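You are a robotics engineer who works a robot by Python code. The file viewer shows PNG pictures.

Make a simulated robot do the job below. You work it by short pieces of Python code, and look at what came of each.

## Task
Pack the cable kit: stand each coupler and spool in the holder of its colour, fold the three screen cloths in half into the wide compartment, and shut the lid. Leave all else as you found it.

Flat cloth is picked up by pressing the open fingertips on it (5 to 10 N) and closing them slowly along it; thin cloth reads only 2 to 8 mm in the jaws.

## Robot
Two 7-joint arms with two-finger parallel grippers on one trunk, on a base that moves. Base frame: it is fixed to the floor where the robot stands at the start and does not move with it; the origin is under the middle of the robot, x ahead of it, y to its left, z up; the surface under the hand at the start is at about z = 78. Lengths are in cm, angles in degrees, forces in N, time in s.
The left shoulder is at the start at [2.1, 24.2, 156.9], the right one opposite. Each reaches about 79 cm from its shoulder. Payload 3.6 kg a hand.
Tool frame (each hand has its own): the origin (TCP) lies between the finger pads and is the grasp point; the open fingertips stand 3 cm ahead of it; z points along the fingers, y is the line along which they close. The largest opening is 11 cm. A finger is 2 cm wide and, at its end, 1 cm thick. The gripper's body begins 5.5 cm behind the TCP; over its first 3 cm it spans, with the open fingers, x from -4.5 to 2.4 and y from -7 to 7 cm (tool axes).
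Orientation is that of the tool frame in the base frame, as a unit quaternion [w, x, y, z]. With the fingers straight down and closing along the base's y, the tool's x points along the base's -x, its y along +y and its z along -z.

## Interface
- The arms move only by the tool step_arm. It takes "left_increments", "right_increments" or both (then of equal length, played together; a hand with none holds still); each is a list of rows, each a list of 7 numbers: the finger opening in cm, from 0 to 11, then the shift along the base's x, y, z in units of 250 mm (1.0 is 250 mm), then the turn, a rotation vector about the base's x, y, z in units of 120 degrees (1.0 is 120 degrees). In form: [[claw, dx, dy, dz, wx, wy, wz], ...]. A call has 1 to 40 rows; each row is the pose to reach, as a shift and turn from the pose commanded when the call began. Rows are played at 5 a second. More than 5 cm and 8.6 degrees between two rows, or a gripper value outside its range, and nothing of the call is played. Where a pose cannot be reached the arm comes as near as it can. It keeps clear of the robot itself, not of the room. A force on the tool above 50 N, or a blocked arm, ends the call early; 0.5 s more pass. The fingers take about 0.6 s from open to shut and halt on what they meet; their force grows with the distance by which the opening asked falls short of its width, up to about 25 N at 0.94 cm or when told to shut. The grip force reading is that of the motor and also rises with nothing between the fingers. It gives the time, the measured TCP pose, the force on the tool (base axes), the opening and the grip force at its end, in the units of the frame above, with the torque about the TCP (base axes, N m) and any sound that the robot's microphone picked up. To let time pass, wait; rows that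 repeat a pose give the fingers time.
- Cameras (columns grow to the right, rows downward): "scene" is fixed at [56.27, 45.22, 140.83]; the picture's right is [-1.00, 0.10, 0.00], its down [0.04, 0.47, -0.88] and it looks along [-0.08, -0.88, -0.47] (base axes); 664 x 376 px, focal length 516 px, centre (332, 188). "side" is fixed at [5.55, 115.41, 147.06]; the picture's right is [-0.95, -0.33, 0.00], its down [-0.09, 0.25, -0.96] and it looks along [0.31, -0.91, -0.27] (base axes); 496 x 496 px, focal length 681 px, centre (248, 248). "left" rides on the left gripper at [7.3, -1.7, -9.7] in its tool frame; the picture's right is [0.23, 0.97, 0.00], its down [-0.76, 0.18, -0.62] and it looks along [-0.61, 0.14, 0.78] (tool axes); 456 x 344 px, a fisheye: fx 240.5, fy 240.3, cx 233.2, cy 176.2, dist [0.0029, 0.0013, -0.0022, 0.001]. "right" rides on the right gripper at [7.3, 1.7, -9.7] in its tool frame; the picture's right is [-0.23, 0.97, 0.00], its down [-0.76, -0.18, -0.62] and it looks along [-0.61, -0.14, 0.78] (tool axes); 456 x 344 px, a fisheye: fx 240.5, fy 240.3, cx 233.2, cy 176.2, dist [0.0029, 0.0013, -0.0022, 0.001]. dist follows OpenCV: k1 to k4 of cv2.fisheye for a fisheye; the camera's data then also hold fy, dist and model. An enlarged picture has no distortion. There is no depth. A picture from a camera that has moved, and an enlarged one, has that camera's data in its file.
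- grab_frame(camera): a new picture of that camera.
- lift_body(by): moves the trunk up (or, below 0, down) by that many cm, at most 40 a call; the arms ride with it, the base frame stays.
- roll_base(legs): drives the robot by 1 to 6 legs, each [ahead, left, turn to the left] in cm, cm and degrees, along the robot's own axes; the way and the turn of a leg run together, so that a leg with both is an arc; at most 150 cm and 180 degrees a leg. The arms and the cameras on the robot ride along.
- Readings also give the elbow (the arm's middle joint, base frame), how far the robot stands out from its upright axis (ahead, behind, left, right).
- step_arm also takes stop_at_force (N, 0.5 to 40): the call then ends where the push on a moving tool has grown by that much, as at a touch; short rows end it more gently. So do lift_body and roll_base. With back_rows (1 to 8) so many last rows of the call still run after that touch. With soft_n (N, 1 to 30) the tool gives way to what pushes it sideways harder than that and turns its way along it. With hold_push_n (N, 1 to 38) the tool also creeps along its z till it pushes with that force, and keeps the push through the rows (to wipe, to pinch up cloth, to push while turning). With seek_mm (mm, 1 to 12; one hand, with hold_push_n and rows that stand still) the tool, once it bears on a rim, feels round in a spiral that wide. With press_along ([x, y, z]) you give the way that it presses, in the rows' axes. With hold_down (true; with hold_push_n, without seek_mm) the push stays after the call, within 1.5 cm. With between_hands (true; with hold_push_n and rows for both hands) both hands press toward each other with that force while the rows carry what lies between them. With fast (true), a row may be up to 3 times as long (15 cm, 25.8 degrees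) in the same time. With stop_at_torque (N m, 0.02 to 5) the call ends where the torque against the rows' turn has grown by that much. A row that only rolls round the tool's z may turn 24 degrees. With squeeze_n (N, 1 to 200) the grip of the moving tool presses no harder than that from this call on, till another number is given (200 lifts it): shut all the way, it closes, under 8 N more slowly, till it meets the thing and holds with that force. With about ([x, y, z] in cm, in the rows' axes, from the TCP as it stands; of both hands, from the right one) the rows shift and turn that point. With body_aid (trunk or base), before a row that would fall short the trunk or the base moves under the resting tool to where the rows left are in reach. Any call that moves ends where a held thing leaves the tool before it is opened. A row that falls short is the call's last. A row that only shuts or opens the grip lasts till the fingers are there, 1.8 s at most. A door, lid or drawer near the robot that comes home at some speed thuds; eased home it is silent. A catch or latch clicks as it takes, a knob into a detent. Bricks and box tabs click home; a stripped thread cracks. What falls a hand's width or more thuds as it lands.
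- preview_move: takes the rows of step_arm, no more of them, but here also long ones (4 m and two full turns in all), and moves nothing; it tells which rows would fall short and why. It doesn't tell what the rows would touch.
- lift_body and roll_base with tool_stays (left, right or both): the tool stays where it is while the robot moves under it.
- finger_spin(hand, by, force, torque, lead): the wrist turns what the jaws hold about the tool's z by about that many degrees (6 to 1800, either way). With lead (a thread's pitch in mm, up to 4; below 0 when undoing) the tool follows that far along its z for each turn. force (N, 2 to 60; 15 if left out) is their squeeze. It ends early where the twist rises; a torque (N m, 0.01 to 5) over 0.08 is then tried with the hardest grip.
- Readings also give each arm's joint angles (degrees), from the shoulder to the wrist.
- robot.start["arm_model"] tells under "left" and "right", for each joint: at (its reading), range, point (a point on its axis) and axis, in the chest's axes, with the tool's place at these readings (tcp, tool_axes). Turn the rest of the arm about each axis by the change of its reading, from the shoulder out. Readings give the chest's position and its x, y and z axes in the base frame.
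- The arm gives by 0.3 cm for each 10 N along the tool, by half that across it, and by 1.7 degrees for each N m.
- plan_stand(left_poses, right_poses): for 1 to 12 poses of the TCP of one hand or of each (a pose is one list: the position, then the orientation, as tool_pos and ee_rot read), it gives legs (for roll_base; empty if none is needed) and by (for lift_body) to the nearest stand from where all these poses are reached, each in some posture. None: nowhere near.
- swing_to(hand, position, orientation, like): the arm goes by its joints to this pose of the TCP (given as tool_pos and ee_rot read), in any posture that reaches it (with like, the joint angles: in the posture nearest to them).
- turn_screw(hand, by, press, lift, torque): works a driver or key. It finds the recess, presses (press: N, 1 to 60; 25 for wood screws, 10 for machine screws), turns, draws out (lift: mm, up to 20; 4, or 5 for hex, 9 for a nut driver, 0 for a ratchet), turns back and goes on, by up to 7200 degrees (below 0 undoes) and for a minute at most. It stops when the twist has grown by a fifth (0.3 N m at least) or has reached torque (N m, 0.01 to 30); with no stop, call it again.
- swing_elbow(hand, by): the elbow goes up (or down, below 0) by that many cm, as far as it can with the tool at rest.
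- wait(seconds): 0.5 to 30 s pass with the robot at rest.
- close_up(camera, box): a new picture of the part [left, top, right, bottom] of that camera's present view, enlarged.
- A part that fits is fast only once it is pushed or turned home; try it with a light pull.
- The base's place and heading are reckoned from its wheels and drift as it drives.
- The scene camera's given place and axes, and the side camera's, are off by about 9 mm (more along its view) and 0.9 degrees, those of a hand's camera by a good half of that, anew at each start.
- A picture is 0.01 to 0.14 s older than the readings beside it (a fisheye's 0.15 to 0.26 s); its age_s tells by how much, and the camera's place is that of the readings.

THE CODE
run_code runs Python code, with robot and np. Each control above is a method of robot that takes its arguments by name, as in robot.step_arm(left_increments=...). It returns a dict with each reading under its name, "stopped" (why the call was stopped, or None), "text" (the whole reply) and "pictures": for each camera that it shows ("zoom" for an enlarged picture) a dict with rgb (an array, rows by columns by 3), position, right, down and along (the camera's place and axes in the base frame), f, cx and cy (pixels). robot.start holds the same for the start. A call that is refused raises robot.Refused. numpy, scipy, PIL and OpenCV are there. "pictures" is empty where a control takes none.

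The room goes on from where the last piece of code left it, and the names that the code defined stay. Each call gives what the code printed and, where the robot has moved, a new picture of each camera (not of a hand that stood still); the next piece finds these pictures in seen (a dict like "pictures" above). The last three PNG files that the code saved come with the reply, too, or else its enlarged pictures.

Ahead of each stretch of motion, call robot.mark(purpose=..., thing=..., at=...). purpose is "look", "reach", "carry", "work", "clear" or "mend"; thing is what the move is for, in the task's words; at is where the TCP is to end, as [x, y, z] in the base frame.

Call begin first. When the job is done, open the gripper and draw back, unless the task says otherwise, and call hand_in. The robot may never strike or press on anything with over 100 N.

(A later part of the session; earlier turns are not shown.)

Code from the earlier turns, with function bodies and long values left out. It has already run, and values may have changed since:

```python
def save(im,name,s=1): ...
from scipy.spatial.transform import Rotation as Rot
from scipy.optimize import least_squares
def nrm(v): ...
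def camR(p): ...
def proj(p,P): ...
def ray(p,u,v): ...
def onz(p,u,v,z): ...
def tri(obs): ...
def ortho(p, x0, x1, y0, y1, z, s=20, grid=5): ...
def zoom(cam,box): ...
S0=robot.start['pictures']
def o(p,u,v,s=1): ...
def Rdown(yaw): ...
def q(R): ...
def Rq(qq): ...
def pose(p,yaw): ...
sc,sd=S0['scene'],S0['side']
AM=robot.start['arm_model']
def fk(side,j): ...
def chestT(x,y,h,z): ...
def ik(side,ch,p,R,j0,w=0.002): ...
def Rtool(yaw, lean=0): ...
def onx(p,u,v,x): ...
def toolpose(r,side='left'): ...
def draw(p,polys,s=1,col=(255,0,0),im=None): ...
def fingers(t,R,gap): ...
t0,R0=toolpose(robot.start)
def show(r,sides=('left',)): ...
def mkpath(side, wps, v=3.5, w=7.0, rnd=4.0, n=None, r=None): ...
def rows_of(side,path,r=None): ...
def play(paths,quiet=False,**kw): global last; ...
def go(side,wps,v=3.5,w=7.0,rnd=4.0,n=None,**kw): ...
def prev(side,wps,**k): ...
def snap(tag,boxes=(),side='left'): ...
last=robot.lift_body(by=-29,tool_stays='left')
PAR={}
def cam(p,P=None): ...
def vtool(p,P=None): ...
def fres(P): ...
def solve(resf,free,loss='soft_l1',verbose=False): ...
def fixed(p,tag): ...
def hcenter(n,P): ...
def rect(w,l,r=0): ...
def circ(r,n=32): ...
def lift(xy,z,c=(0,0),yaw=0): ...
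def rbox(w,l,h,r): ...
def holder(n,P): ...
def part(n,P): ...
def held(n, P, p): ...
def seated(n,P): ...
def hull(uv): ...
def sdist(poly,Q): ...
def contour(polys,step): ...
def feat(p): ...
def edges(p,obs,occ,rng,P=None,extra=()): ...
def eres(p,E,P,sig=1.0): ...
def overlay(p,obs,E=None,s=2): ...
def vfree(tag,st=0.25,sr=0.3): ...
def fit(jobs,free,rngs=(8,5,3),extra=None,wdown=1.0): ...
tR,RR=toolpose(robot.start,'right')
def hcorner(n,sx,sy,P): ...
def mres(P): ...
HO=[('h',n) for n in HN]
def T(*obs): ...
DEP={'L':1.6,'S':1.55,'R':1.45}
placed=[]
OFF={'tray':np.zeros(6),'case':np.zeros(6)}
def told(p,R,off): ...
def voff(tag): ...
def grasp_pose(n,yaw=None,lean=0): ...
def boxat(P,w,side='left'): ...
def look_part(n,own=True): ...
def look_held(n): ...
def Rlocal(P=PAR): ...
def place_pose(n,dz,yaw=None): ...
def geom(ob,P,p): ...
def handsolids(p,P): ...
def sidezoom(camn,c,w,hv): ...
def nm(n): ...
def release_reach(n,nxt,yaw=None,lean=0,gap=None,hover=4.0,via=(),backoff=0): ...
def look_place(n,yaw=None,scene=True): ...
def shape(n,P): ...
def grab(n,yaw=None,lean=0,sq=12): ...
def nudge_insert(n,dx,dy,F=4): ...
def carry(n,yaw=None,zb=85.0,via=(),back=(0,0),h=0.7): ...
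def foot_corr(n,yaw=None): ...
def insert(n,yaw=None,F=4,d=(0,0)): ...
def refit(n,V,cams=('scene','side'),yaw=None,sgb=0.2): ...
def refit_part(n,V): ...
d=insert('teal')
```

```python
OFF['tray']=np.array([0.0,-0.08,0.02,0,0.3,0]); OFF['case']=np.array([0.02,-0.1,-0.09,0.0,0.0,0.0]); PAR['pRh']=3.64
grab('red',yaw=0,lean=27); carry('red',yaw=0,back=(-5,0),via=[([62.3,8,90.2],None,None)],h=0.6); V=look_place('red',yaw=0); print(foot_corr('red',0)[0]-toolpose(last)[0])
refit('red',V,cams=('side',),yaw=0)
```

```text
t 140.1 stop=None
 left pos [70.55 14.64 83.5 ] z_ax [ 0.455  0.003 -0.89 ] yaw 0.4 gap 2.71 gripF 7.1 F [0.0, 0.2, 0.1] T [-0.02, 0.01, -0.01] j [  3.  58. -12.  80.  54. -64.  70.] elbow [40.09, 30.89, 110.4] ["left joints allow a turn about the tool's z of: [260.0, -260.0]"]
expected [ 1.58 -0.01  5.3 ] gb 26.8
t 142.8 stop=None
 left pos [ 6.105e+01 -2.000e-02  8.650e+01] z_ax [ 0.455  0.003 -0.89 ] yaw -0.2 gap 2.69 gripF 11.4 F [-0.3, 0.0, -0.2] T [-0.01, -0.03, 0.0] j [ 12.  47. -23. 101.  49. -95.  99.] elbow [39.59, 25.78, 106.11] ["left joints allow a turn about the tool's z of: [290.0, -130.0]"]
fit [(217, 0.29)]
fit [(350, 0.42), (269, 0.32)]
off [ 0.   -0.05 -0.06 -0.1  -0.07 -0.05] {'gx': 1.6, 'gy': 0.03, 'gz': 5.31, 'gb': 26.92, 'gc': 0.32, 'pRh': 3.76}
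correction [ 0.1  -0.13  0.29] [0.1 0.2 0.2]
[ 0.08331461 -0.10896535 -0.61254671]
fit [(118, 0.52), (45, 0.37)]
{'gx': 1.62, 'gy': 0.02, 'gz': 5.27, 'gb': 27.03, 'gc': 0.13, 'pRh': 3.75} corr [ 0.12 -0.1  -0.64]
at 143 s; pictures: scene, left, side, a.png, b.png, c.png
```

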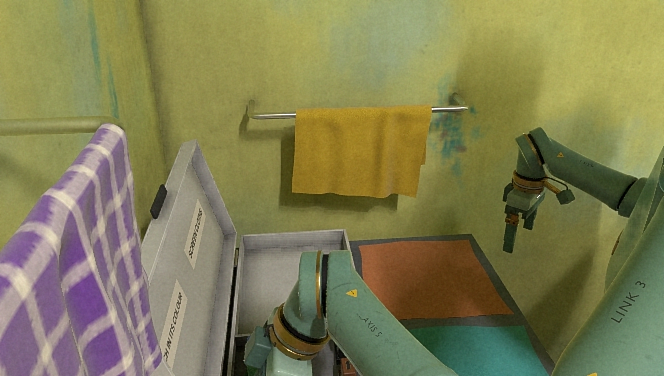

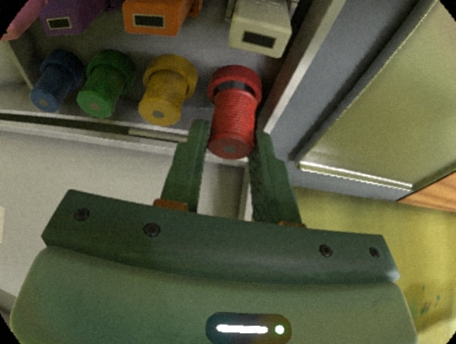

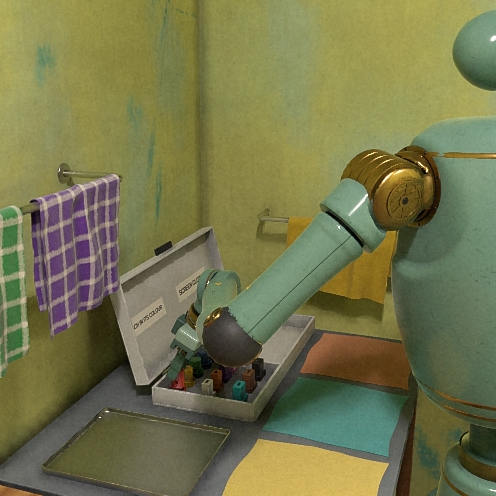

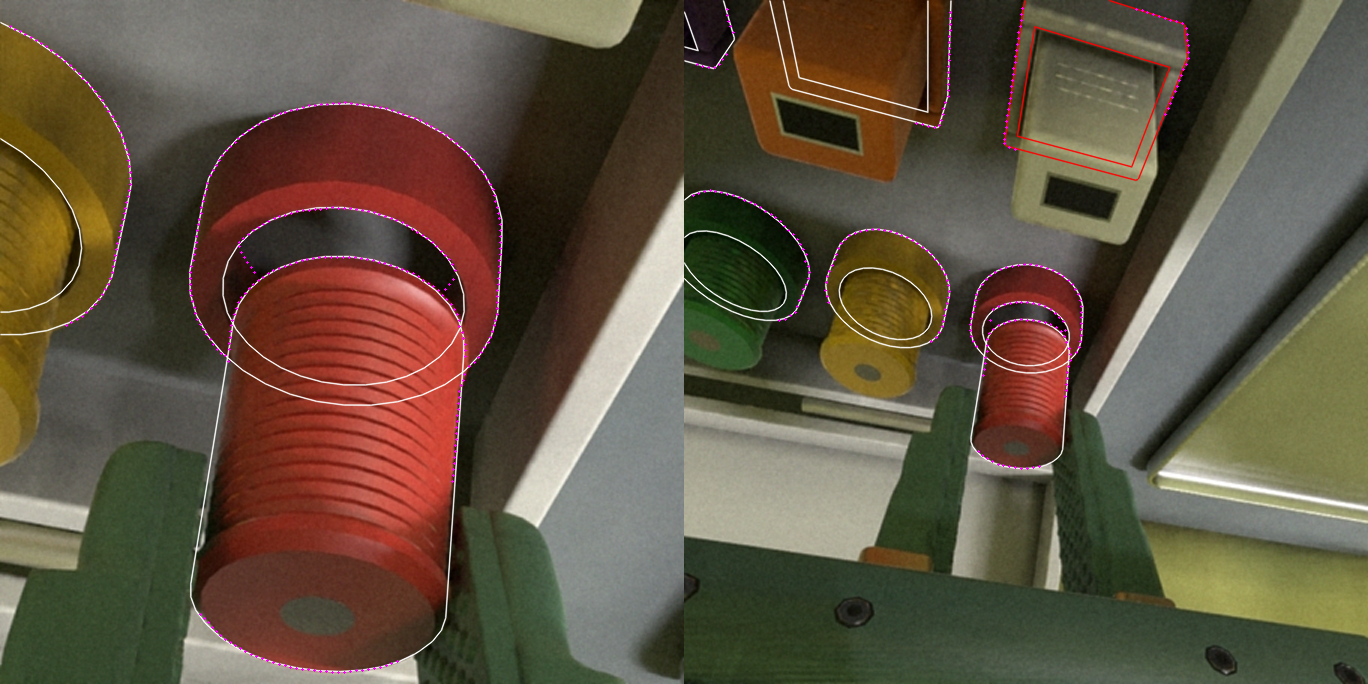

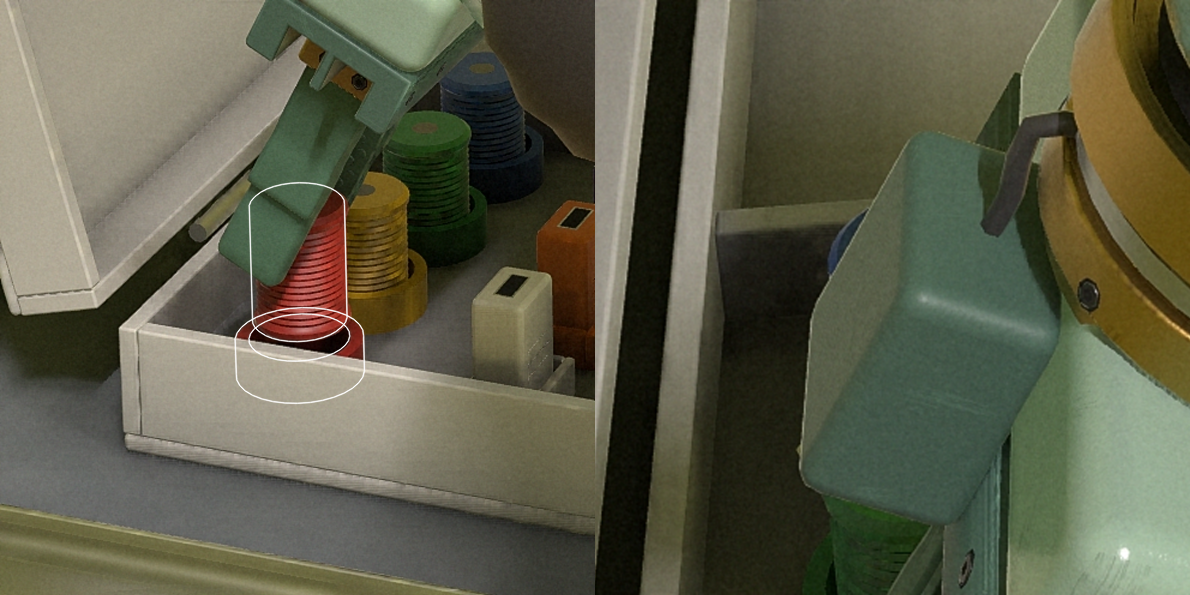

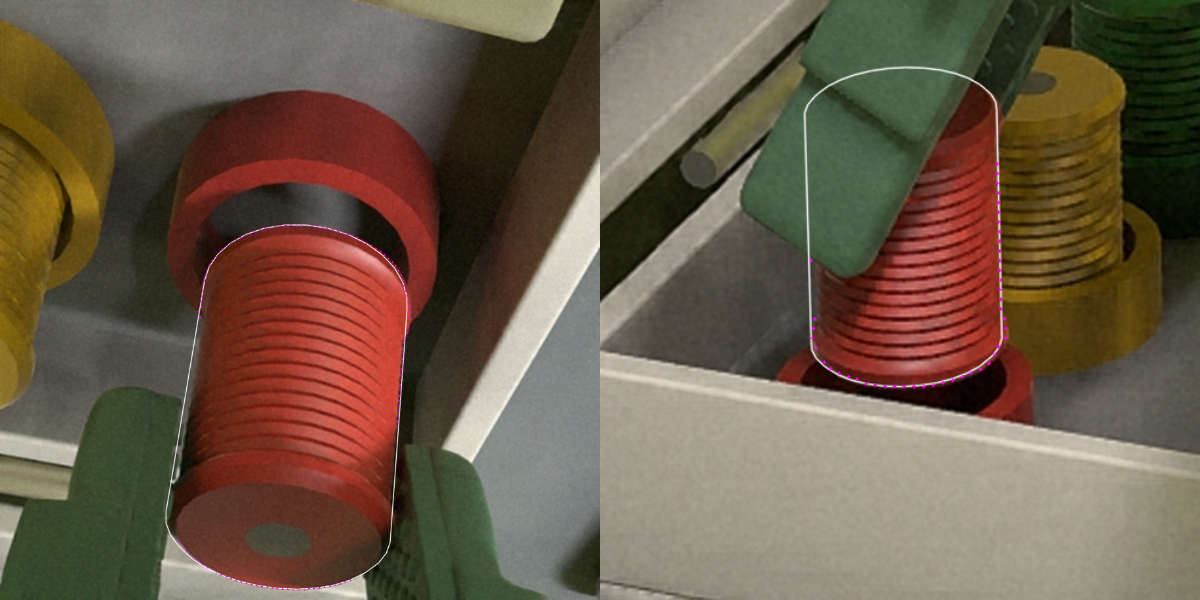

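```python
d=insert('red',yaw=0,d=(0.03,0.01))
if d>0.9: release_reach('red',None)
print(last['chest position'],last['chest axes'],last['robot x, y, heading'],last['trunk travel left (down, up)'])
```

```text
correction [ 0.15 -0.09 -0.64] [0. 0. 0.]
t 145.3 stop=stopped in row 9 (left hand): the force on the tool changed by as much as was asked; the commanded pose now lies on the row's line, as far along as the tool got
 left pos [61.22 -0.15 84.7 ] z_ax [ 0.457  0.001 -0.89 ] yaw -0.2 gap 2.69 gripF 11.5 F [-0.3, 0.3, 1.8] T [-0.04, -0.01, 0.0] j [ 12.  45. -24.  98.  46. -91.  97.] elbow [39.3, 25.3, 105.6] ["left joints allow a turn about the tool's z of: [290.0, -130.0]", "stopped in row 9 (left hand): the force on the tool changed by as much as was asked; the commanded pose now lies on the row's line, as far along as the tool got"]
depth below rim 1.16
[2.03, -1.98, 127.91] [[0.7146, -0.6952, -0.0777], [0.6973, 0.7168, -0.0001], [0.0557, -0.0541, 0.997]] [-0.17, -0.47, -44.4] [-39.3, 37.0]
at 146 s; pictures: scene, left, side
```

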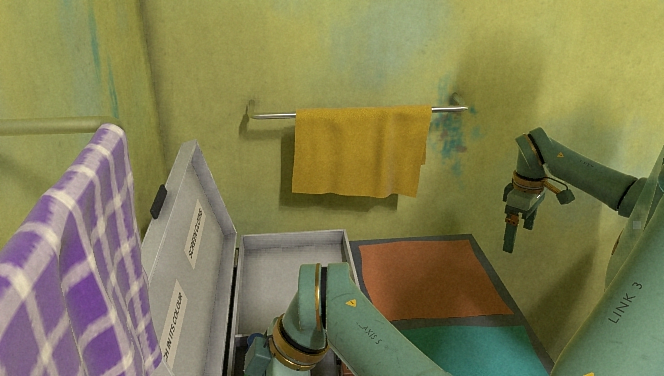

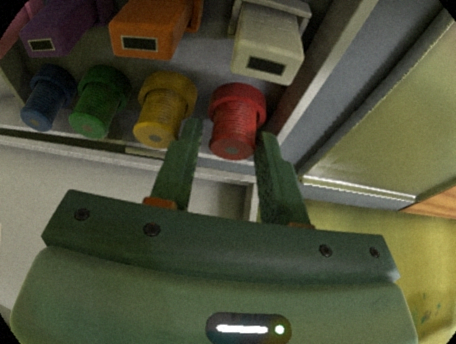

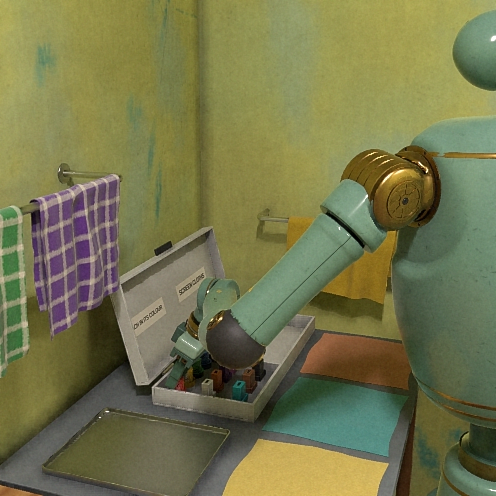

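```python
def ony(p,u,v,y):
    d=ray(p,u,v); o_=np.array(p['position']); return o_+d*(y-o_[1])/d[1]
cs=cam(sd)
for uv in ((420,130),(400,200),(392,270),(397,330),(408,365),(425,392),(450,412),(478,424),(467,455),(455,485)): print(uv,ony(cs,*uv,-4).round(1))
L0=dict(S0['left']);L0.update(t=t0,R=R0,tag='L0',side='left',gap=11.0)
R0p=dict(S0['right']);R0p.update(t=tR,R=RR,tag='R0',side='right',gap=11.0)
zc=fixed(zoom('side',[210,290,440,496]),'side')
save(ortho(cam(zc),12,48,-50,35,77.9,s=15,grid=2),'a.png')
save(ortho(cam(L0),12,48,-50,35,77.9,s=15,grid=2),'b.png')
zq=fixed(zoom('scene',[215,215,495,376]),'scene')
save(ortho(cam(zq),12,70,-50,-8,78.0,s=15,grid=2),'c.png')
```

```text
(420, 130) [ 17.2  -4.  134.8]
(400, 200) [ 19.7  -4.  122.5]
(392, 270) [ 20.4  -4.  109.6]
(397, 330) [18.8 -4.  98.2]
(408, 365) [16.3 -4.  91.5]
(425, 392) [12.9 -4.  86.6]
(450, 412) [ 8.2 -4.  83.3]
(478, 424) [ 3.1 -4.  81.9]
(467, 455) [ 4.4 -4.  75.1]
(455, 485) [ 6.  -4.  68.3]
at 146 s; pictures: a.png, b.png, c.png
```

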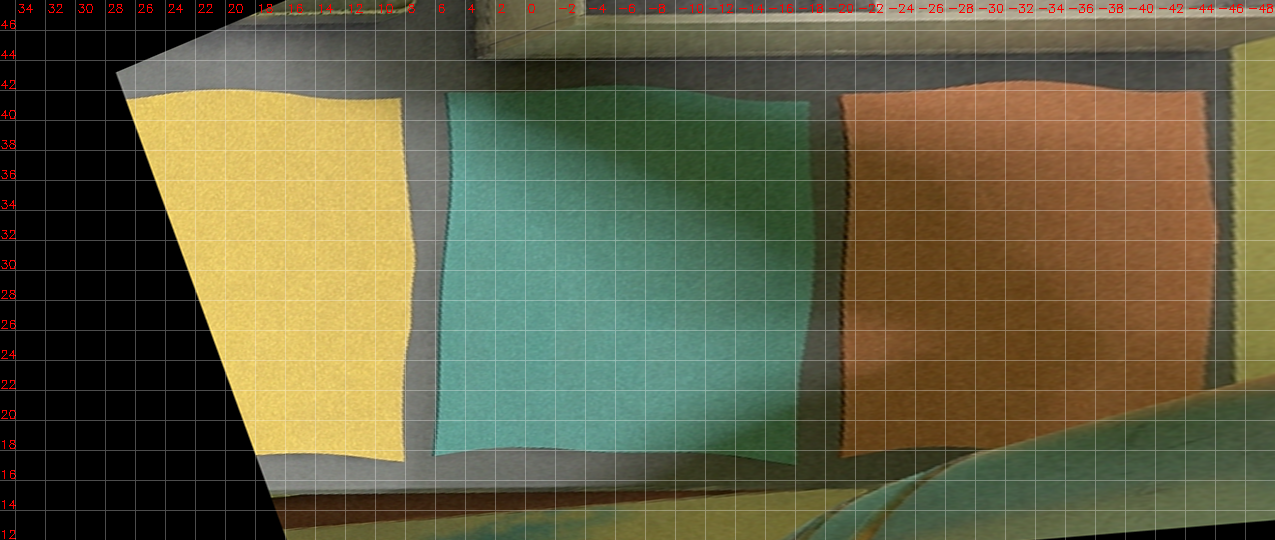

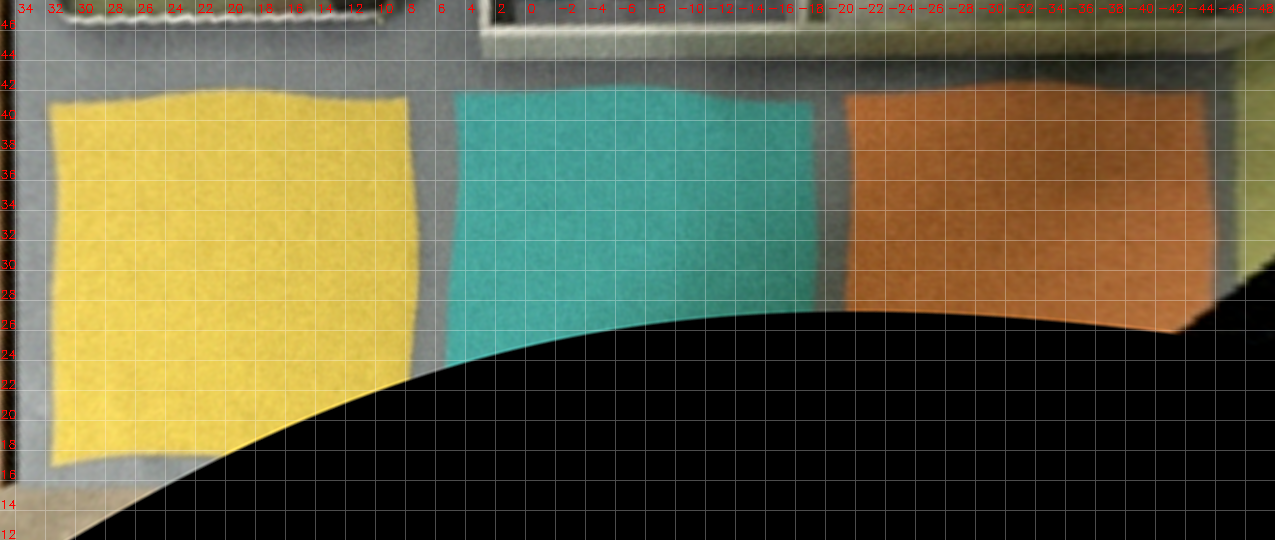

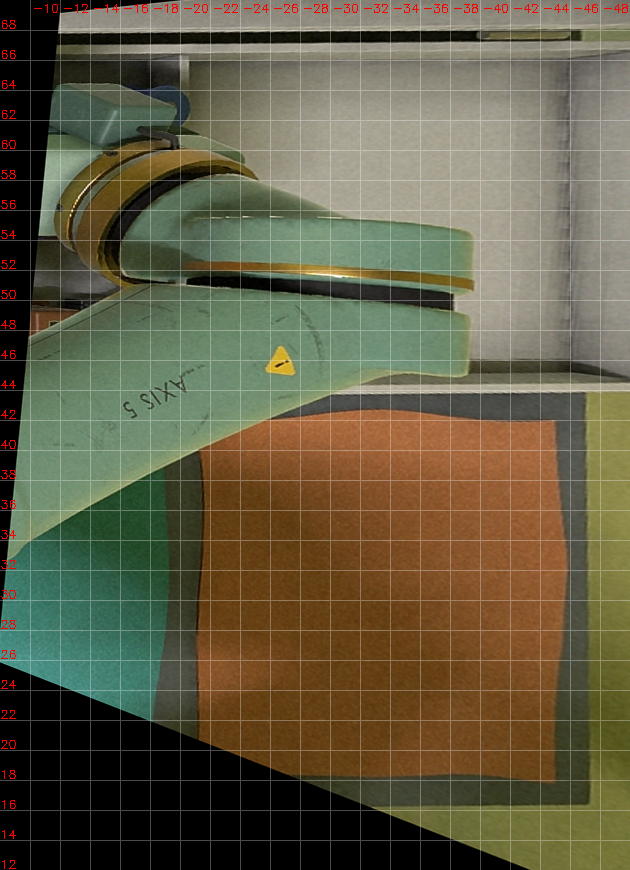

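```python
print('towel BR',*T(o(sd,384,304),o(sc,417,198),o(R0p,76,61)))
print('towel BL',*T(o(sd,284,283),o(sc,292,192),o(R0p,140,178))) 
save(R0p,'a.png',2.5)
def Rc(side,lean=0,tilt=0,head=0):
    # closing along x; lean: fingers point forward; tilt: fingers point to the right
    return Rot.from_euler('z',head,degrees=True)*Rot.from_euler('x',-tilt,degrees=True)*Rot.from_euler('y',-lean,degrees=True)*Rtool(-90 if side=='left' else 90)
def tcp(tip,R): return np.array(tip,float)-R.apply([0,0,3])
def ps(side,tip,lean=0,tilt=0):
    R=Rc(side,lean,tilt); return [float(a) for a in tcp(tip,R)]+q(R)
def lay(side,l1,l2,tl=0):
    y=-23.4 if side=='left' else -39.4
    return [ps(side,[61,y,93],l1,tl),ps(side,[56,y,85],(l1+l2)/2,tl),ps(side,[50,y,81],l2,tl)]
for l1,l2 in ((45,35),(55,40),(35,25)):
    r=robot.plan_stand(left_poses=lay('left',l1,l2),right_poses=lay('right',l1,l2)); print(l1,l2,r['text'].replace('\n',' '))
for nm_,yc in (('orange',-33.4),('teal',-6.6),('yellow',19.5)):
    r=robot.plan_stand(left_poses=[ps('left',[30,yc+8,78]),ps('left',[30,yc+8,93])],right_poses=[ps('right',[30,yc-8,78]),ps('right',[30,yc-8,93])]); print(nm_,r['text'].replace('\n',' '))
```

```text
towel BR [ 28.17 -52.01  85.14] [0.17, 0.17, 0.28]
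towel BL [ 54.12 -51.93  86.7 ] [1.37, 1.85, 3.17]
45 35 legs: [[0.0, 0.0, 15.0]] by: -20.0
55 40 legs: [[0.0, 0.0, 15.0]] by: -20.0
35 25 legs: [[0.0, 0.0, 15.0]] by: -20.0
orange legs: [] by: -10.0
teal legs: [[0.0, 0.0, 15.0]] by: 0.0
yellow legs: [[0.0, 0.0, 60.0]] by: 0.0
at 146 s; pictures: scene, side, a.png
```

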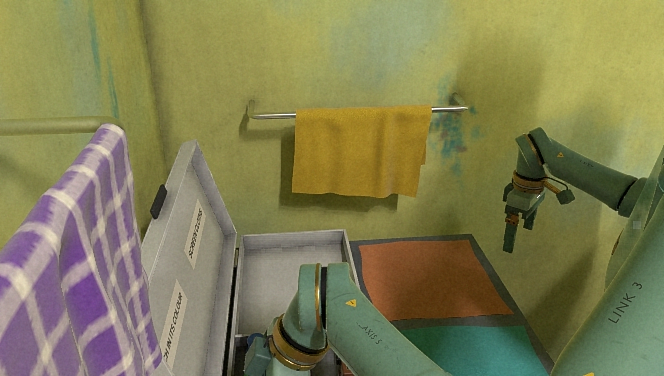

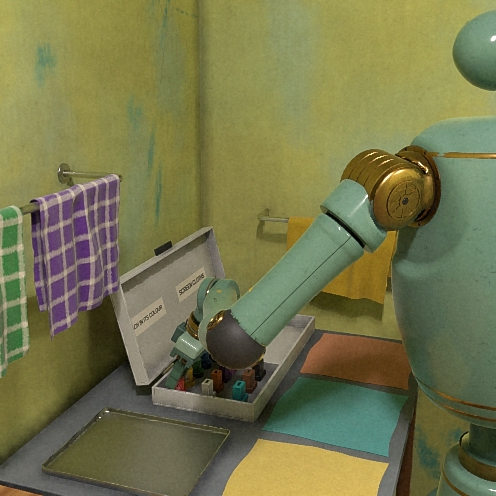

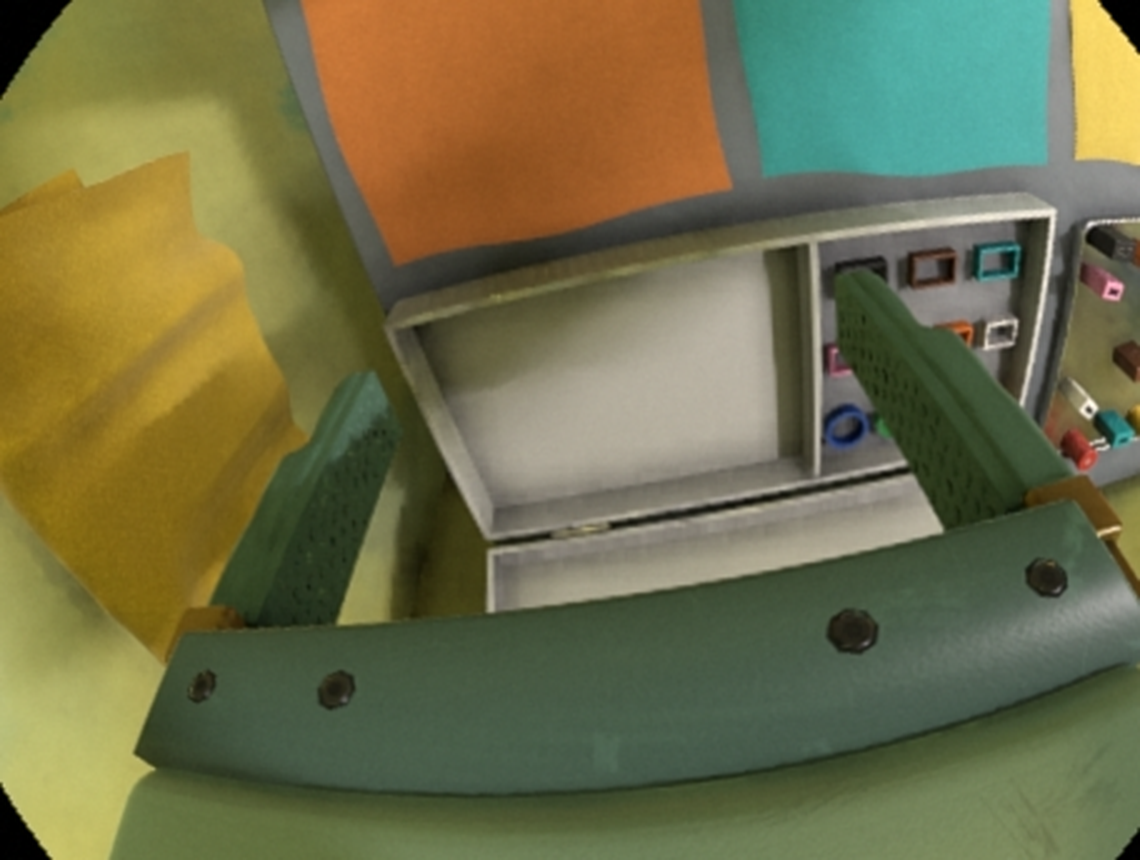

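```python
def chest(h,z):
    bow=4.46*(156.9-z)/29; off=2.85*(156.9-z)/29
    return np.array([off*np.cos(np.radians(h)),off*np.sin(np.radians(h)),z]),(Rot.from_euler('z',h,degrees=True)*Rot.from_euler('y',bow,degrees=True)).as_matrix()
def wd(side,ch,tip,R):
    c,C=ch; sh=c+C@np.array(AM[side]['point'][1]); return np.linalg.norm(np.array(tip)-R.apply([0,0,22])-sh)
for z in (128,122,119):
  for h in (-24,-27,-30):
    ch=chest(h,z); s='z %d h %d: '%(z,h)
    for tip,lean in (([61,0,93],50),([61,0,89],45),([56,0,85],40),([50,0,81],35),([50,0,81],25),([30,-2,78],0)):
        s+=' | %.1f %.1f'%(wd('left',ch,np.array(tip)+[0,-23.4,0],Rc('left',lean)),wd('right',ch,np.array(tip)+[0,-39.4,0],Rc('right',lean)))
    print(s)
ch=chest(-26,121)
jl=np.array([40,25,-30,70,70,-110,10.]); jr=np.array([30,10,16,70,100,110,10.])
for tip,lean in (([30,24.8,78],0),([30,24.8,93],0),([30,-2,78],0),([30,-2,93],0),([45,0,95],25),([61,0,93],50),([61,0,89],45),([56,0,85],40),([50,0,81],35)):
    for side,y in (('left',-23.4),('right',-39.4)):
        R=Rc(side,lean); j,e,pts_=ik(side,ch,tcp(np.array(tip)+[0,y,0],R),R,jl if side=='left' else jr)
        print(side,tip,lean,'err %.2f'%e,j.round(0),'elbow',pts_[3].round(0))
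```

```text
z 128 h -24:  | 56.8 55.9 | 58.4 58.1 | 57.8 56.1 | 57.1 53.9 | 57.6 55.6 | 55.7 48.3
z 128 h -27:  | 55.6 57.1 | 57.3 59.2 | 56.7 57.3 | 56.1 55.0 | 56.6 56.7 | 54.8 49.4
z 128 h -30:  | 54.5 58.3 | 56.2 60.4 | 55.6 58.4 | 55.1 56.1 | 55.5 57.9 | 53.8 50.4
z 122 h -24:  | 54.4 53.4 | 55.8 55.3 | 54.9 53.1 | 53.9 50.4 | 54.6 52.4 | 52.5 44.6
z 122 h -27:  | 53.2 54.6 | 54.6 56.6 | 53.7 54.3 | 52.9 51.5 | 53.5 53.6 | 51.6 45.7
z 122 h -30:  | 52.0 55.9 | 53.4 57.8 | 52.6 55.5 | 51.8 52.7 | 52.4 54.8 | 50.6 46.8
z 119 h -24:  | 53.4 52.4 | 54.7 54.2 | 53.6 51.7 | 52.5 48.8 | 53.3 51.0 | 51.2 42.9
z 119 h -27:  | 52.2 53.6 | 53.5 55.5 | 52.4 53.0 | 51.4 50.0 | 52.2 52.2 | 50.2 44.1
z 119 h -30:  | 50.9 54.9 | 52.3 56.7 | 51.3 54.2 | 50.3 51.2 | 51.0 53.4 | 49.1 45.2
left [30, 24.8, 78] 0 err 0.00 [  19.   34.  -55.  129.   81. -134.   51.] elbow [29. 30. 95.]
right [30, 24.8, 78] 0 err 0.00 [  6. -20. -29. 102. 104. 145.  30.] elbow [  2. -15.  92.]
left [30, 24.8, 93] 0 err 1.36 [  70.   40.  -79.  141.  120. -127.   79.] elbow [ 44.  25. 110.]
right [30, 24.8, 93] 0 err 1.74 [ 54.   9. -64. 117. 161. 161.  80.] elbow [ 15. -37. 101.]
left [30, -2, 78] 0 err 0.00 [  42.  -11.  -62.   74.   71. -125.   44.] elbow [29.  3. 97.]
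right [30, -2, 78] 0 err 0.00 [ 24. -12.  12.  95. 108. 143.  -6.] elbow [  8. -24.  93.]
left [30, -2, 93] 0 err 0.00 [  72.   -5.  -76.   88.  113. -131.   71.] elbow [ 39.   2. 109.]
right [30, -2, 93] 0 err 5.30 [ 32. -20.  14. 110.  77. 161. -33.] elbow [ 13. -22.  96.]
left [45, 0, 95] 25 err 0.00 [  63.   -3.  -62.   87.   90. -153.   63.] elbow [ 38.   4. 105.]
right [45, 0, 95] 25 err 0.00 [ 43. -17.   9.  96. 117. 140.   5.] elbow [ 17. -25.  99.]
left [61, 0, 93] 50 err 0.00 [  60.   -2.  -59.   67.   31. -109.   21.] elbow [ 38.   5. 104.]
right [61, 0, 93] 50 err 0.00 [ 51. -20.  17.  65. 159.  74.  34.] elbow [ 19. -25. 102.]
left [61, 0, 89] 45 err 0.00 [  60.   -3.  -59.   61.   32. -103.   19.] elbow [ 37.   4. 104.]
right [61, 0, 89] 45 err 0.00 [ 53. -20.  21.  56. 156.  71.  35.] elbow [ 20. -26. 103.]
left [56, 0, 85] 40 err 0.00 [  54.   -4.  -59.   65.   33. -107.   23.] elbow [ 35.   5. 101.]
right [56, 0, 85] 40 err 0.00 [ 44. -20.  19.  66. 153.  79.  31.] elbow [ 17. -24.  99.]
left [50, 0, 81] 35 err 0.00 [  47.   -5.  -60.   69.   34. -111.   27.] elbow [33.  5. 99.]
right [50, 0, 81] 35 err 0.00 [ 35. -20.  18.  77. 150.  86.  26.] elbow [ 14. -23.  96.]
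at 146 s; pictures: none, as the robot has not moved
```

```python
t,R=toolpose(last)
robot.mark(purpose='clear',thing='red spool',at=[53,-3,93])
go('left',[(t+[-0.8,0,5.5],R,None),([53,-3,93],Rtool(-18,15),4.2)],rnd=2.5)
robot.mark(purpose='reach',thing='orange screen cloth',at=[30.15,-40.6,81])
last=robot.roll_base(legs=[[0,0,18.5]],tool_stays='both'); show(last,('left','right')); print(last['robot x, y, heading'],last['chest position'],last['stands out'])
def both(wl,wr,v=3.5,w=7.0,rnd=4.0,n=None):
    n=n or max(len(mkpath('left',wl,v,w,rnd)),len(mkpath('right',wr,v,w,rnd)))
    return {'left':mkpath('left',wl,v,w,rnd,n),'right':mkpath('right',wr,v,w,rnd,n)}
def prevb(paths): print(robot.preview_move(**{s+'_increments':rows_of(s,p) for s,p in paths.items()})['text'])
paths=both([([36,-21,92],Rtool(-70),4.2),([30.15,-25.2,85],Rc('left'),4.2)],[([7,-45,89],Rtool(-25),9),([22,-40.5,91],Rtool(60),5),([30.15,-40.6,85],Rc('right'),4.2)])
print(len(paths['left'])); prevb(paths)
```

```text
t 147.8 stop=None
 left pos [52.95 -2.88 93.08] z_ax [ 0.245 -0.078 -0.967] yaw -18.3 gap 4.03 gripF 0.0 F [-0.2, 0.0, 0.3] T [0.0, -0.03, 0.0] j [  14.   51.  -22.  118.   76. -114.   98.] elbow [41.09, 26.41, 107.91] ["left joints allow a turn about the tool's z of: [270.0, -120.0]"]
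t 151.1 stop=None
 left pos [52.93 -3.33 93.  ] z_ax [ 0.25  -0.079 -0.965] yaw -18.4 gap 4.03 gripF 0.1 F [-0.3, 0.0, 0.2] T [0.01, -0.03, 0.01] j [  36.   27.  -39.  101.   71. -121.   88.] elbow [35.7, 23.41, 104.68]
 right pos [  4.82 -47.37  79.  ] z_ax [-0.002 -0.004 -1.   ] yaw -44.4 gap 11.00 gripF 0.0 F [0.0, 0.1, 0.2] T [-0.01, -0.01, 0.0] j [ -8.   0.  31. 109. 145. 121. 127.] elbow [-11.11, -23.19, 96.91] 
[-0.4, 0.14, -26.1] [2.51, -1.24, 127.96] [52.0, 31.0, 44.0, 47.0]
22
every row is in reach
at 151 s; pictures: scene, right, left, side
```

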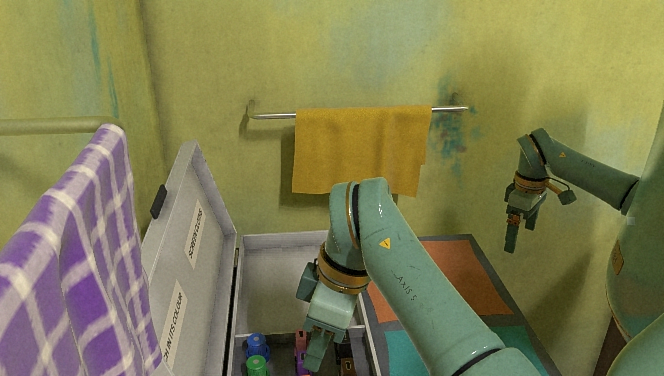

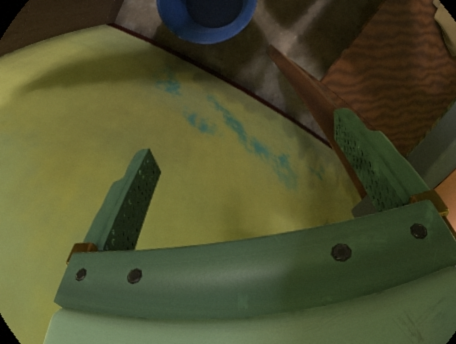

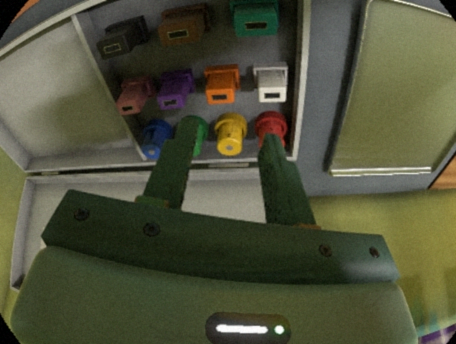

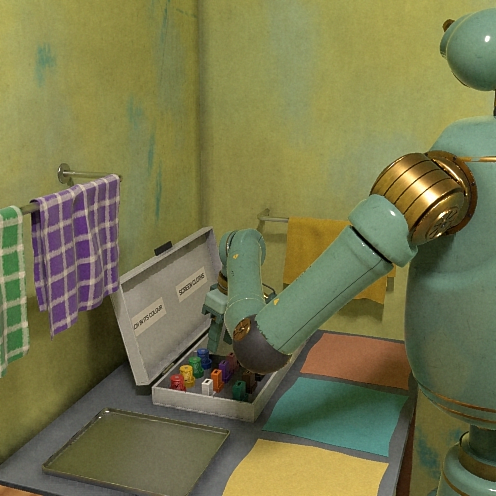

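```python
def register(tag,box=None,init=None):
    V=snap(tag,[box or boxat([55,-7,80],230)])
    for i in range(6): PAR[tag+'_%d'%i]=0.0 if init is None else init[i]
    occ=[('s',m) for m in placed]
    E,_=fit([(V[1],HO+occ,[])],vfree(tag,0.7,0.7),rngs=(14,8,4,2))
    print(voff(tag).round(2)); save(overlay(V[1],HO+occ,E[0]),'a.png'); return V
PAR.update(pRh=3.64,pSh=3.95,pLh=3.95)
V=register('reg1')
def pp(side,tip,lean=0,tilt=0,g=None,head=0):
    R=Rc(side,lean,tilt,head); return (tcp(tip,R),R,g)
def seq(side):
    y0=-25.2 if side=='left' else -40.6; y1=y0+2
    return [pp(side,[30.15,y0,82]),pp(side,[30.15,y0,78]),pp(side,[31,y0,86],8),pp(side,[35,y0+1,93],22),pp(side,[45,y1,94],35),pp(side,[55,y1,93.5],47),pp(side,[63,y1,92],53),pp(side,[60,y1,87.5],48),pp(side,[56,y1,84],42),pp(side,[52,y1,81],36),pp(side,[47,y1,88],30)]
pv={'left':[([36,-21,92],Rtool(-70),4.2)]+[(p,R,4.2) for p,R,g in seq('left')],'right':[([22,-40.5,91],Rtool(60),5)]+[(p,R,4.2) for p,R,g in seq('right')]}
prevb({k:[(np.array(p,float),R,g) for p,R,g in v] for k,v in pv.items()})
```

```text
fit [(791, 0.48)]
[-0.04  0.15 -0.09  0.09 -0.15  0.4 ]
right hand would fall short: row 8, 9, 10 (row 8: the arm would meet the robot's body; short by 7.5 cm and 7.0 degrees; another posture of the arm reaches the last pose; with body_aid the robot looks for a place from which the rows are in reach)
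at 151 s; pictures: scene, side, a.png
```

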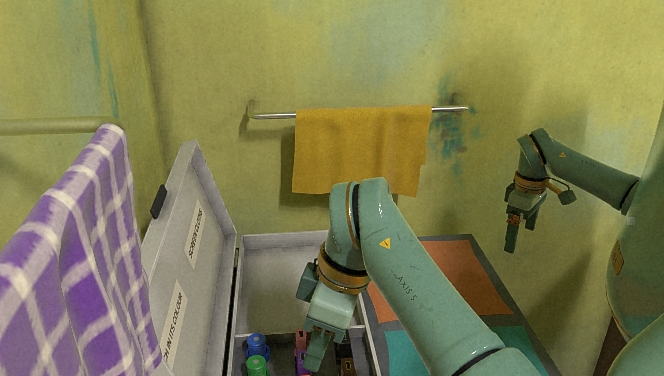

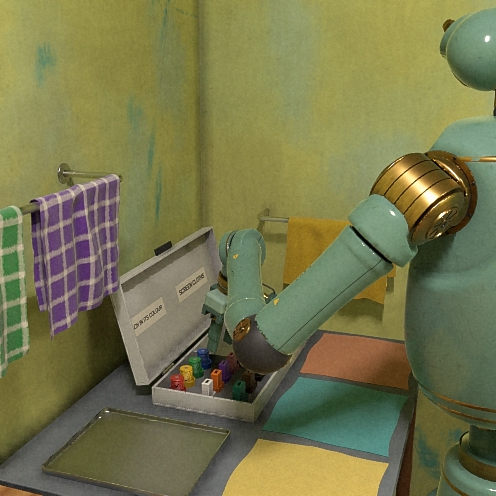

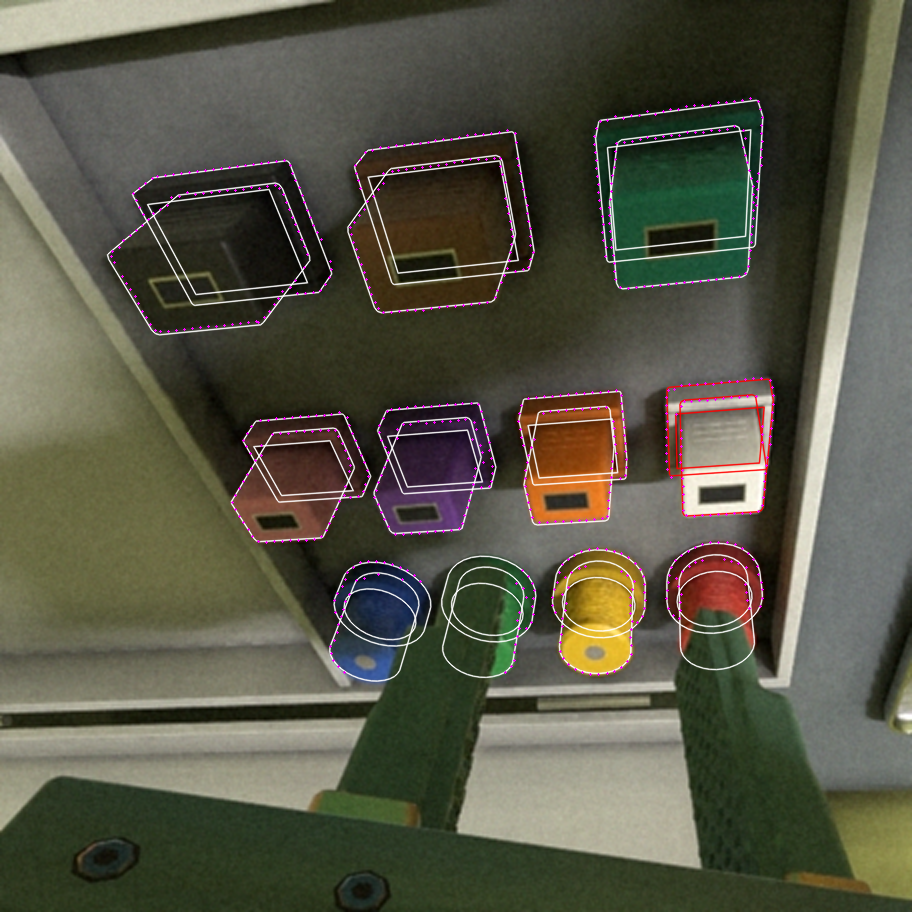

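```python
def seq(side,xs=63,l1=53,l2=36,tilt=0,yr=-38.6,zs=92):
    y0=-25.2 if side=='left' else -40.6; y1=yr+15.4 if side=='left' else yr
    return [pp(side,[30.15,y0,82]),pp(side,[30.15,y0,78]),pp(side,[31,y0,86],8),pp(side,[35,y0+1,93],22),pp(side,[45,y1,94],35,tilt/2),pp(side,[54,y1,93.5],l1-6,tilt),pp(side,[xs,y1,zs],l1,tilt),pp(side,[xs-3,y1,87.5],l1-5,tilt),pp(side,[xs-7,y1,84],(l1+l2)/2-2,tilt),pp(side,[xs-11,y1,81],l2,tilt),pp(side,[xs-16,y1,88],l2-6)]
def tryit(tl=0,tr=0,**k):
    pv={'left':[([36,-21,92],Rtool(-70),4.2)]+[(p,R,4.2) for p,R,g in seq('left',tilt=tl,**k)],'right':[([22,-40.5,91],Rtool(60),5)]+[(p,R,4.2) for p,R,g in seq('right',tilt=tr,**k)]}
    print(tl,tr,k,end=' -> '); prevb({k:[(np.array(p,float),R,g) for p,R,g in v] for k,v in pv.items()})
tryit(xs=60); tryit(xs=58); tryit(xs=60,l1=62,l2=42); tryit(xs=62,l1=70,l2=45); tryit(xs=60,tr=-12); tryit(xs=60,tr=-12,yr=-40.5); tryit(xs=62,l1=60,tr=-15,yr=-40.5)
```

```text
0 0 {'xs': 60} -> right hand would fall short: row 8, 9, 10, 11 (row 8: the arm would meet the robot's body; short by 6.2 cm and 7.0 degrees; another posture of the arm reaches the last pose; with body_aid the robot looks for a place from which the rows are in reach)
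0 0 {'xs': 58} -> right hand would fall short: row 8, 9, 10, 11 (row 8: the arm would meet the robot's body; short by 4.4 cm and 6.0 degrees; another posture of the arm reaches the last pose; with body_aid the robot looks for a place from which the rows are in reach)
0 0 {'xs': 60, 'l1': 62, 'l2': 42} -> right hand would fall short: row 7, 8, 9, 10, 11, 12 (row 7: the arm would meet the robot's body; short by 4.0 cm and 12.0 degrees; another posture of the arm reaches the last pose; with body_aid the robot looks for a place from which the rows are in reach)
0 0 {'xs': 62, 'l1': 70, 'l2': 45} -> right hand would fall short: row 7, 8, 9, 10, 11, 12 (row 7: the arm would meet the robot's body; short by 5.6 cm and 25.0 degrees; another posture of the arm reaches the last pose; with body_aid the robot looks for a place from which the rows are in reach)
0 -12 {'xs': 60} -> right hand would fall short: row 7, 8, 9, 10, 11 (row 7: the arm would meet the robot's body; short by 2.0 cm and 3.0 degrees; another posture of the arm reaches the last pose; with body_aid the robot looks for a place from which the rows are in reach)
0 -12 {'xs': 60, 'yr': -40.5} -> right hand would fall short: row 12 (row 12: the arm would meet the robot's body; short by 8.5 cm and 14.0 degrees; another posture of the arm reaches the last pose; with body_aid the robot looks for a place from which the rows are in reach)
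0 -15 {'xs': 62, 'l1': 60, 'yr': -40.5} -> right hand would fall short: row 7, 8, 9, 10, 11 (row 7: the arm would meet the robot's body; short by 4.1 cm and 11.0 degrees; another posture of the arm reaches the last pose; with body_aid the robot looks for a place from which the rows are in reach)
at 151 s; pictures: scene, side
```

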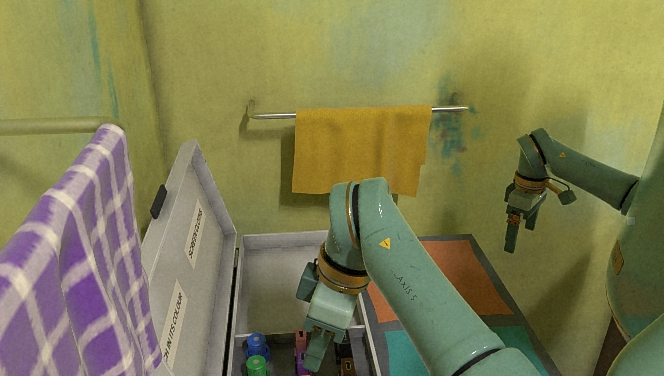

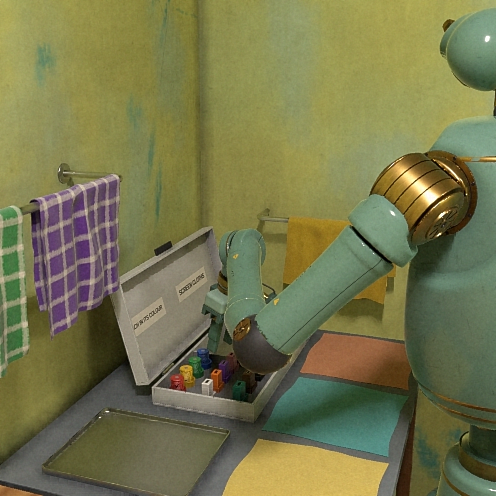

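```python
ch=(np.array(last['chest position']),np.array(last['chest axes']).T)
print(fk('right',last['right_joint angles'])[0]@ch[1].T+ch[0],last['right_tool_pos'])
def ik_el(side,ch,p,R,j0,elb):
    c,C=ch; pl=C.T@(np.array(p)-c); Rl=C.T@R.as_matrix(); rg=np.array(AM[side]['range']); j0=np.clip(j0,rg[:,0]+1.01,rg[:,1]-1.01)
    def f(j):
        t,Rm,_=fk(side,j); return np.r_[t-pl,20*Rot.from_matrix(Rm@Rl.T).as_rotvec(),0.01*(j[1]-elb)]
    s=least_squares(f,j0,bounds=(rg[:,0]+1,rg[:,1]-1),max_nfev=80); t,Rm,pts=fk(side,s.x)
    return s.x,float(np.linalg.norm(s.fun[:6])),pts@C.T+c
for name,js in (('branch +',[20,10,0,90,130,120,10]),('branch -',[20,10,0,90,50,-120,-60]),('branch - b',[20,10,0,90,50,-120,100])):
    print(name); j=np.array(js,float)
    for p,R,g in seq('right'):
        j,e,pts_=ik_el('right',ch,p,R,j,10); print('  ',p.round(0),'err %.2f'%e,j.round(0),'elbow',pts_[3].round(0))
```

```text
[  4.81174647 -47.39744329  79.06658072] [4.82, -47.37, 79.0]
branch +
   [ 30. -41.  85.] err 0.00 [ 22.  10. -13.  90. 145. 132.  28.] elbow [  2. -33.  99.]
   [ 30. -41.  81.] err 0.00 [ 22.  10. -14.  83. 153. 120.  36.] elbow [  2. -33.  99.]
   [ 31. -41.  89.] err 0.00 [ 20.  10.  -9. 100. 146. 134.  27.] elbow [  1. -33.  99.]
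   [ 34. -40.  96.] err 0.00 [ 22.  10.  -9. 109. 153. 130.  33.] elbow [  2. -34.  99.]
   [ 43. -39.  96.] err 0.00 [ 28.   2.  -9.  96. 163. 103.  44.] elbow [  7. -31. 100.]
   [ 52. -39.  96.] err 0.01 [ 35. -17.  11.  77. 163.  78.  33.] elbow [ 13. -24. 104.]
   [ 61. -39.  94.] err 0.17 [ 57. -22.  41.  39. 163.  47.  26.] elbow [ 20. -26. 112.]
   [ 58. -39.  90.] err 0.01 [ 51. -21.  35.  42. 163.  50.  27.] elbow [ 19. -25. 109.]
   [ 54. -39.  86.] err 0.01 [ 44. -19.  25.  50. 163.  57.  31.] elbow [ 16. -25. 106.]
   [ 50. -39.  83.] err 0.01 [ 37. -15.  14.  55. 163.  64.  36.] elbow [ 14. -26. 104.]
   [ 46. -39.  91.] err 0.00 [ 31.  -1.  -8.  81. 163.  94.  45.] elbow [  9. -30. 101.]
branch -
   [ 30. -41.  85.] err 0.00 [  22.   10.  -13.   90.   62. -132.  -54.] elbow [  2. -33.  99.]
   [ 30. -41.  81.] err 0.00 [  22.   10.  -14.   83.   55. -120.  -62.] elbow [  2. -33.  99.]
   [ 31. -41.  89.] err 0.00 [  20.   10.   -9.  100.   65. -134.  -54.] elbow [  1. -33.  99.]
   [ 34. -40.  96.] err 0.00 [  22.   10.   -9.  109.   66. -130.  -54.] elbow [  2. -34.  99.]
   [ 43. -39.  96.] err 0.00 [ 30.  10. -17.  96.  52. -99. -65.] elbow [  6. -35. 101.]
   [ 52. -39.  96.] err 0.00 [ 39.  10. -26.  77.  44. -68. -74.] elbow [  9. -36. 104.]
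   [ 61. -39.  94.] err 0.00 [ 71.  10. -90.  40.  67. -21. -66.] elbow [ 18. -39. 116.]
   [ 58. -39.  90.] err 0.00 [  76.   10. -113.   42.   73.  -15.  -54.] elbow [ 19. -39. 117.]
   [ 54. -39.  86.] err 0.00 [  81.   10. -133.   50.   64.  -10.  -29.] elbow [ 19. -40. 119.]
   [ 50. -39.  83.] err 0.00 [  83.   10. -141.   55.   68.  -11.  -27.] elbow [ 19. -40. 120.]
   [ 46. -39.  91.] err 0.00 [ 101.   17. -146.   81.   69.  -19.  -18.] elbow [ 18. -44. 129.]
branch - b
   [ 30. -41.  85.] err 0.00 [  22.   10.  -13.   90.   62. -132.  -54.] elbow [  2. -33.  99.]
   [ 30. -41.  81.] err 0.00 [  22.   10.  -14.   83.   55. -120.  -62.] elbow [  2. -33.  99.]
   [ 31. -41.  89.] err 0.00 [  20.   10.   -9.  100.   65. -134.  -54.] elbow [  1. -33.  99.]
   [ 34. -40.  96.] err 0.00 [  22.   10.   -9.  109.   66. -130.  -54.] elbow [  2. -34.  99.]
   [ 43. -39.  96.] err 0.00 [ 30.  10. -17.  96.  52. -99. -65.] elbow [  6. -35. 101.]
   [ 52. -39.  96.] err 0.00 [ 39.  10. -26.  77.  44. -68. -74.] elbow [  9. -36. 104.]
   [ 61. -39.  94.] err 0.00 [ 71.  10. -90.  40.  67. -21. -66.] elbow [ 18. -39. 116.]
   [ 58. -39.  90.] err 0.00 [  76.   10. -113.   42.   73.  -15.  -54.] elbow [ 19. -39. 117.]
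   [ 54. -39.  86.] err 0.00 [  81.   10. -133.   50.   64.  -10.  -29.] elbow [ 19. -40. 119.]
   [ 50. -39.  83.] err 0.00 [  83.   10. -141.   55.   68.  -11.  -27.] elbow [ 19. -40. 120.]
   [ 46. -39.  91.] err 0.00 [ 101.   17. -146.   81.   69.  -19.  -18.] elbow [ 18. -44. 129.]
at 151 s; pictures: none, as the robot has not moved
```

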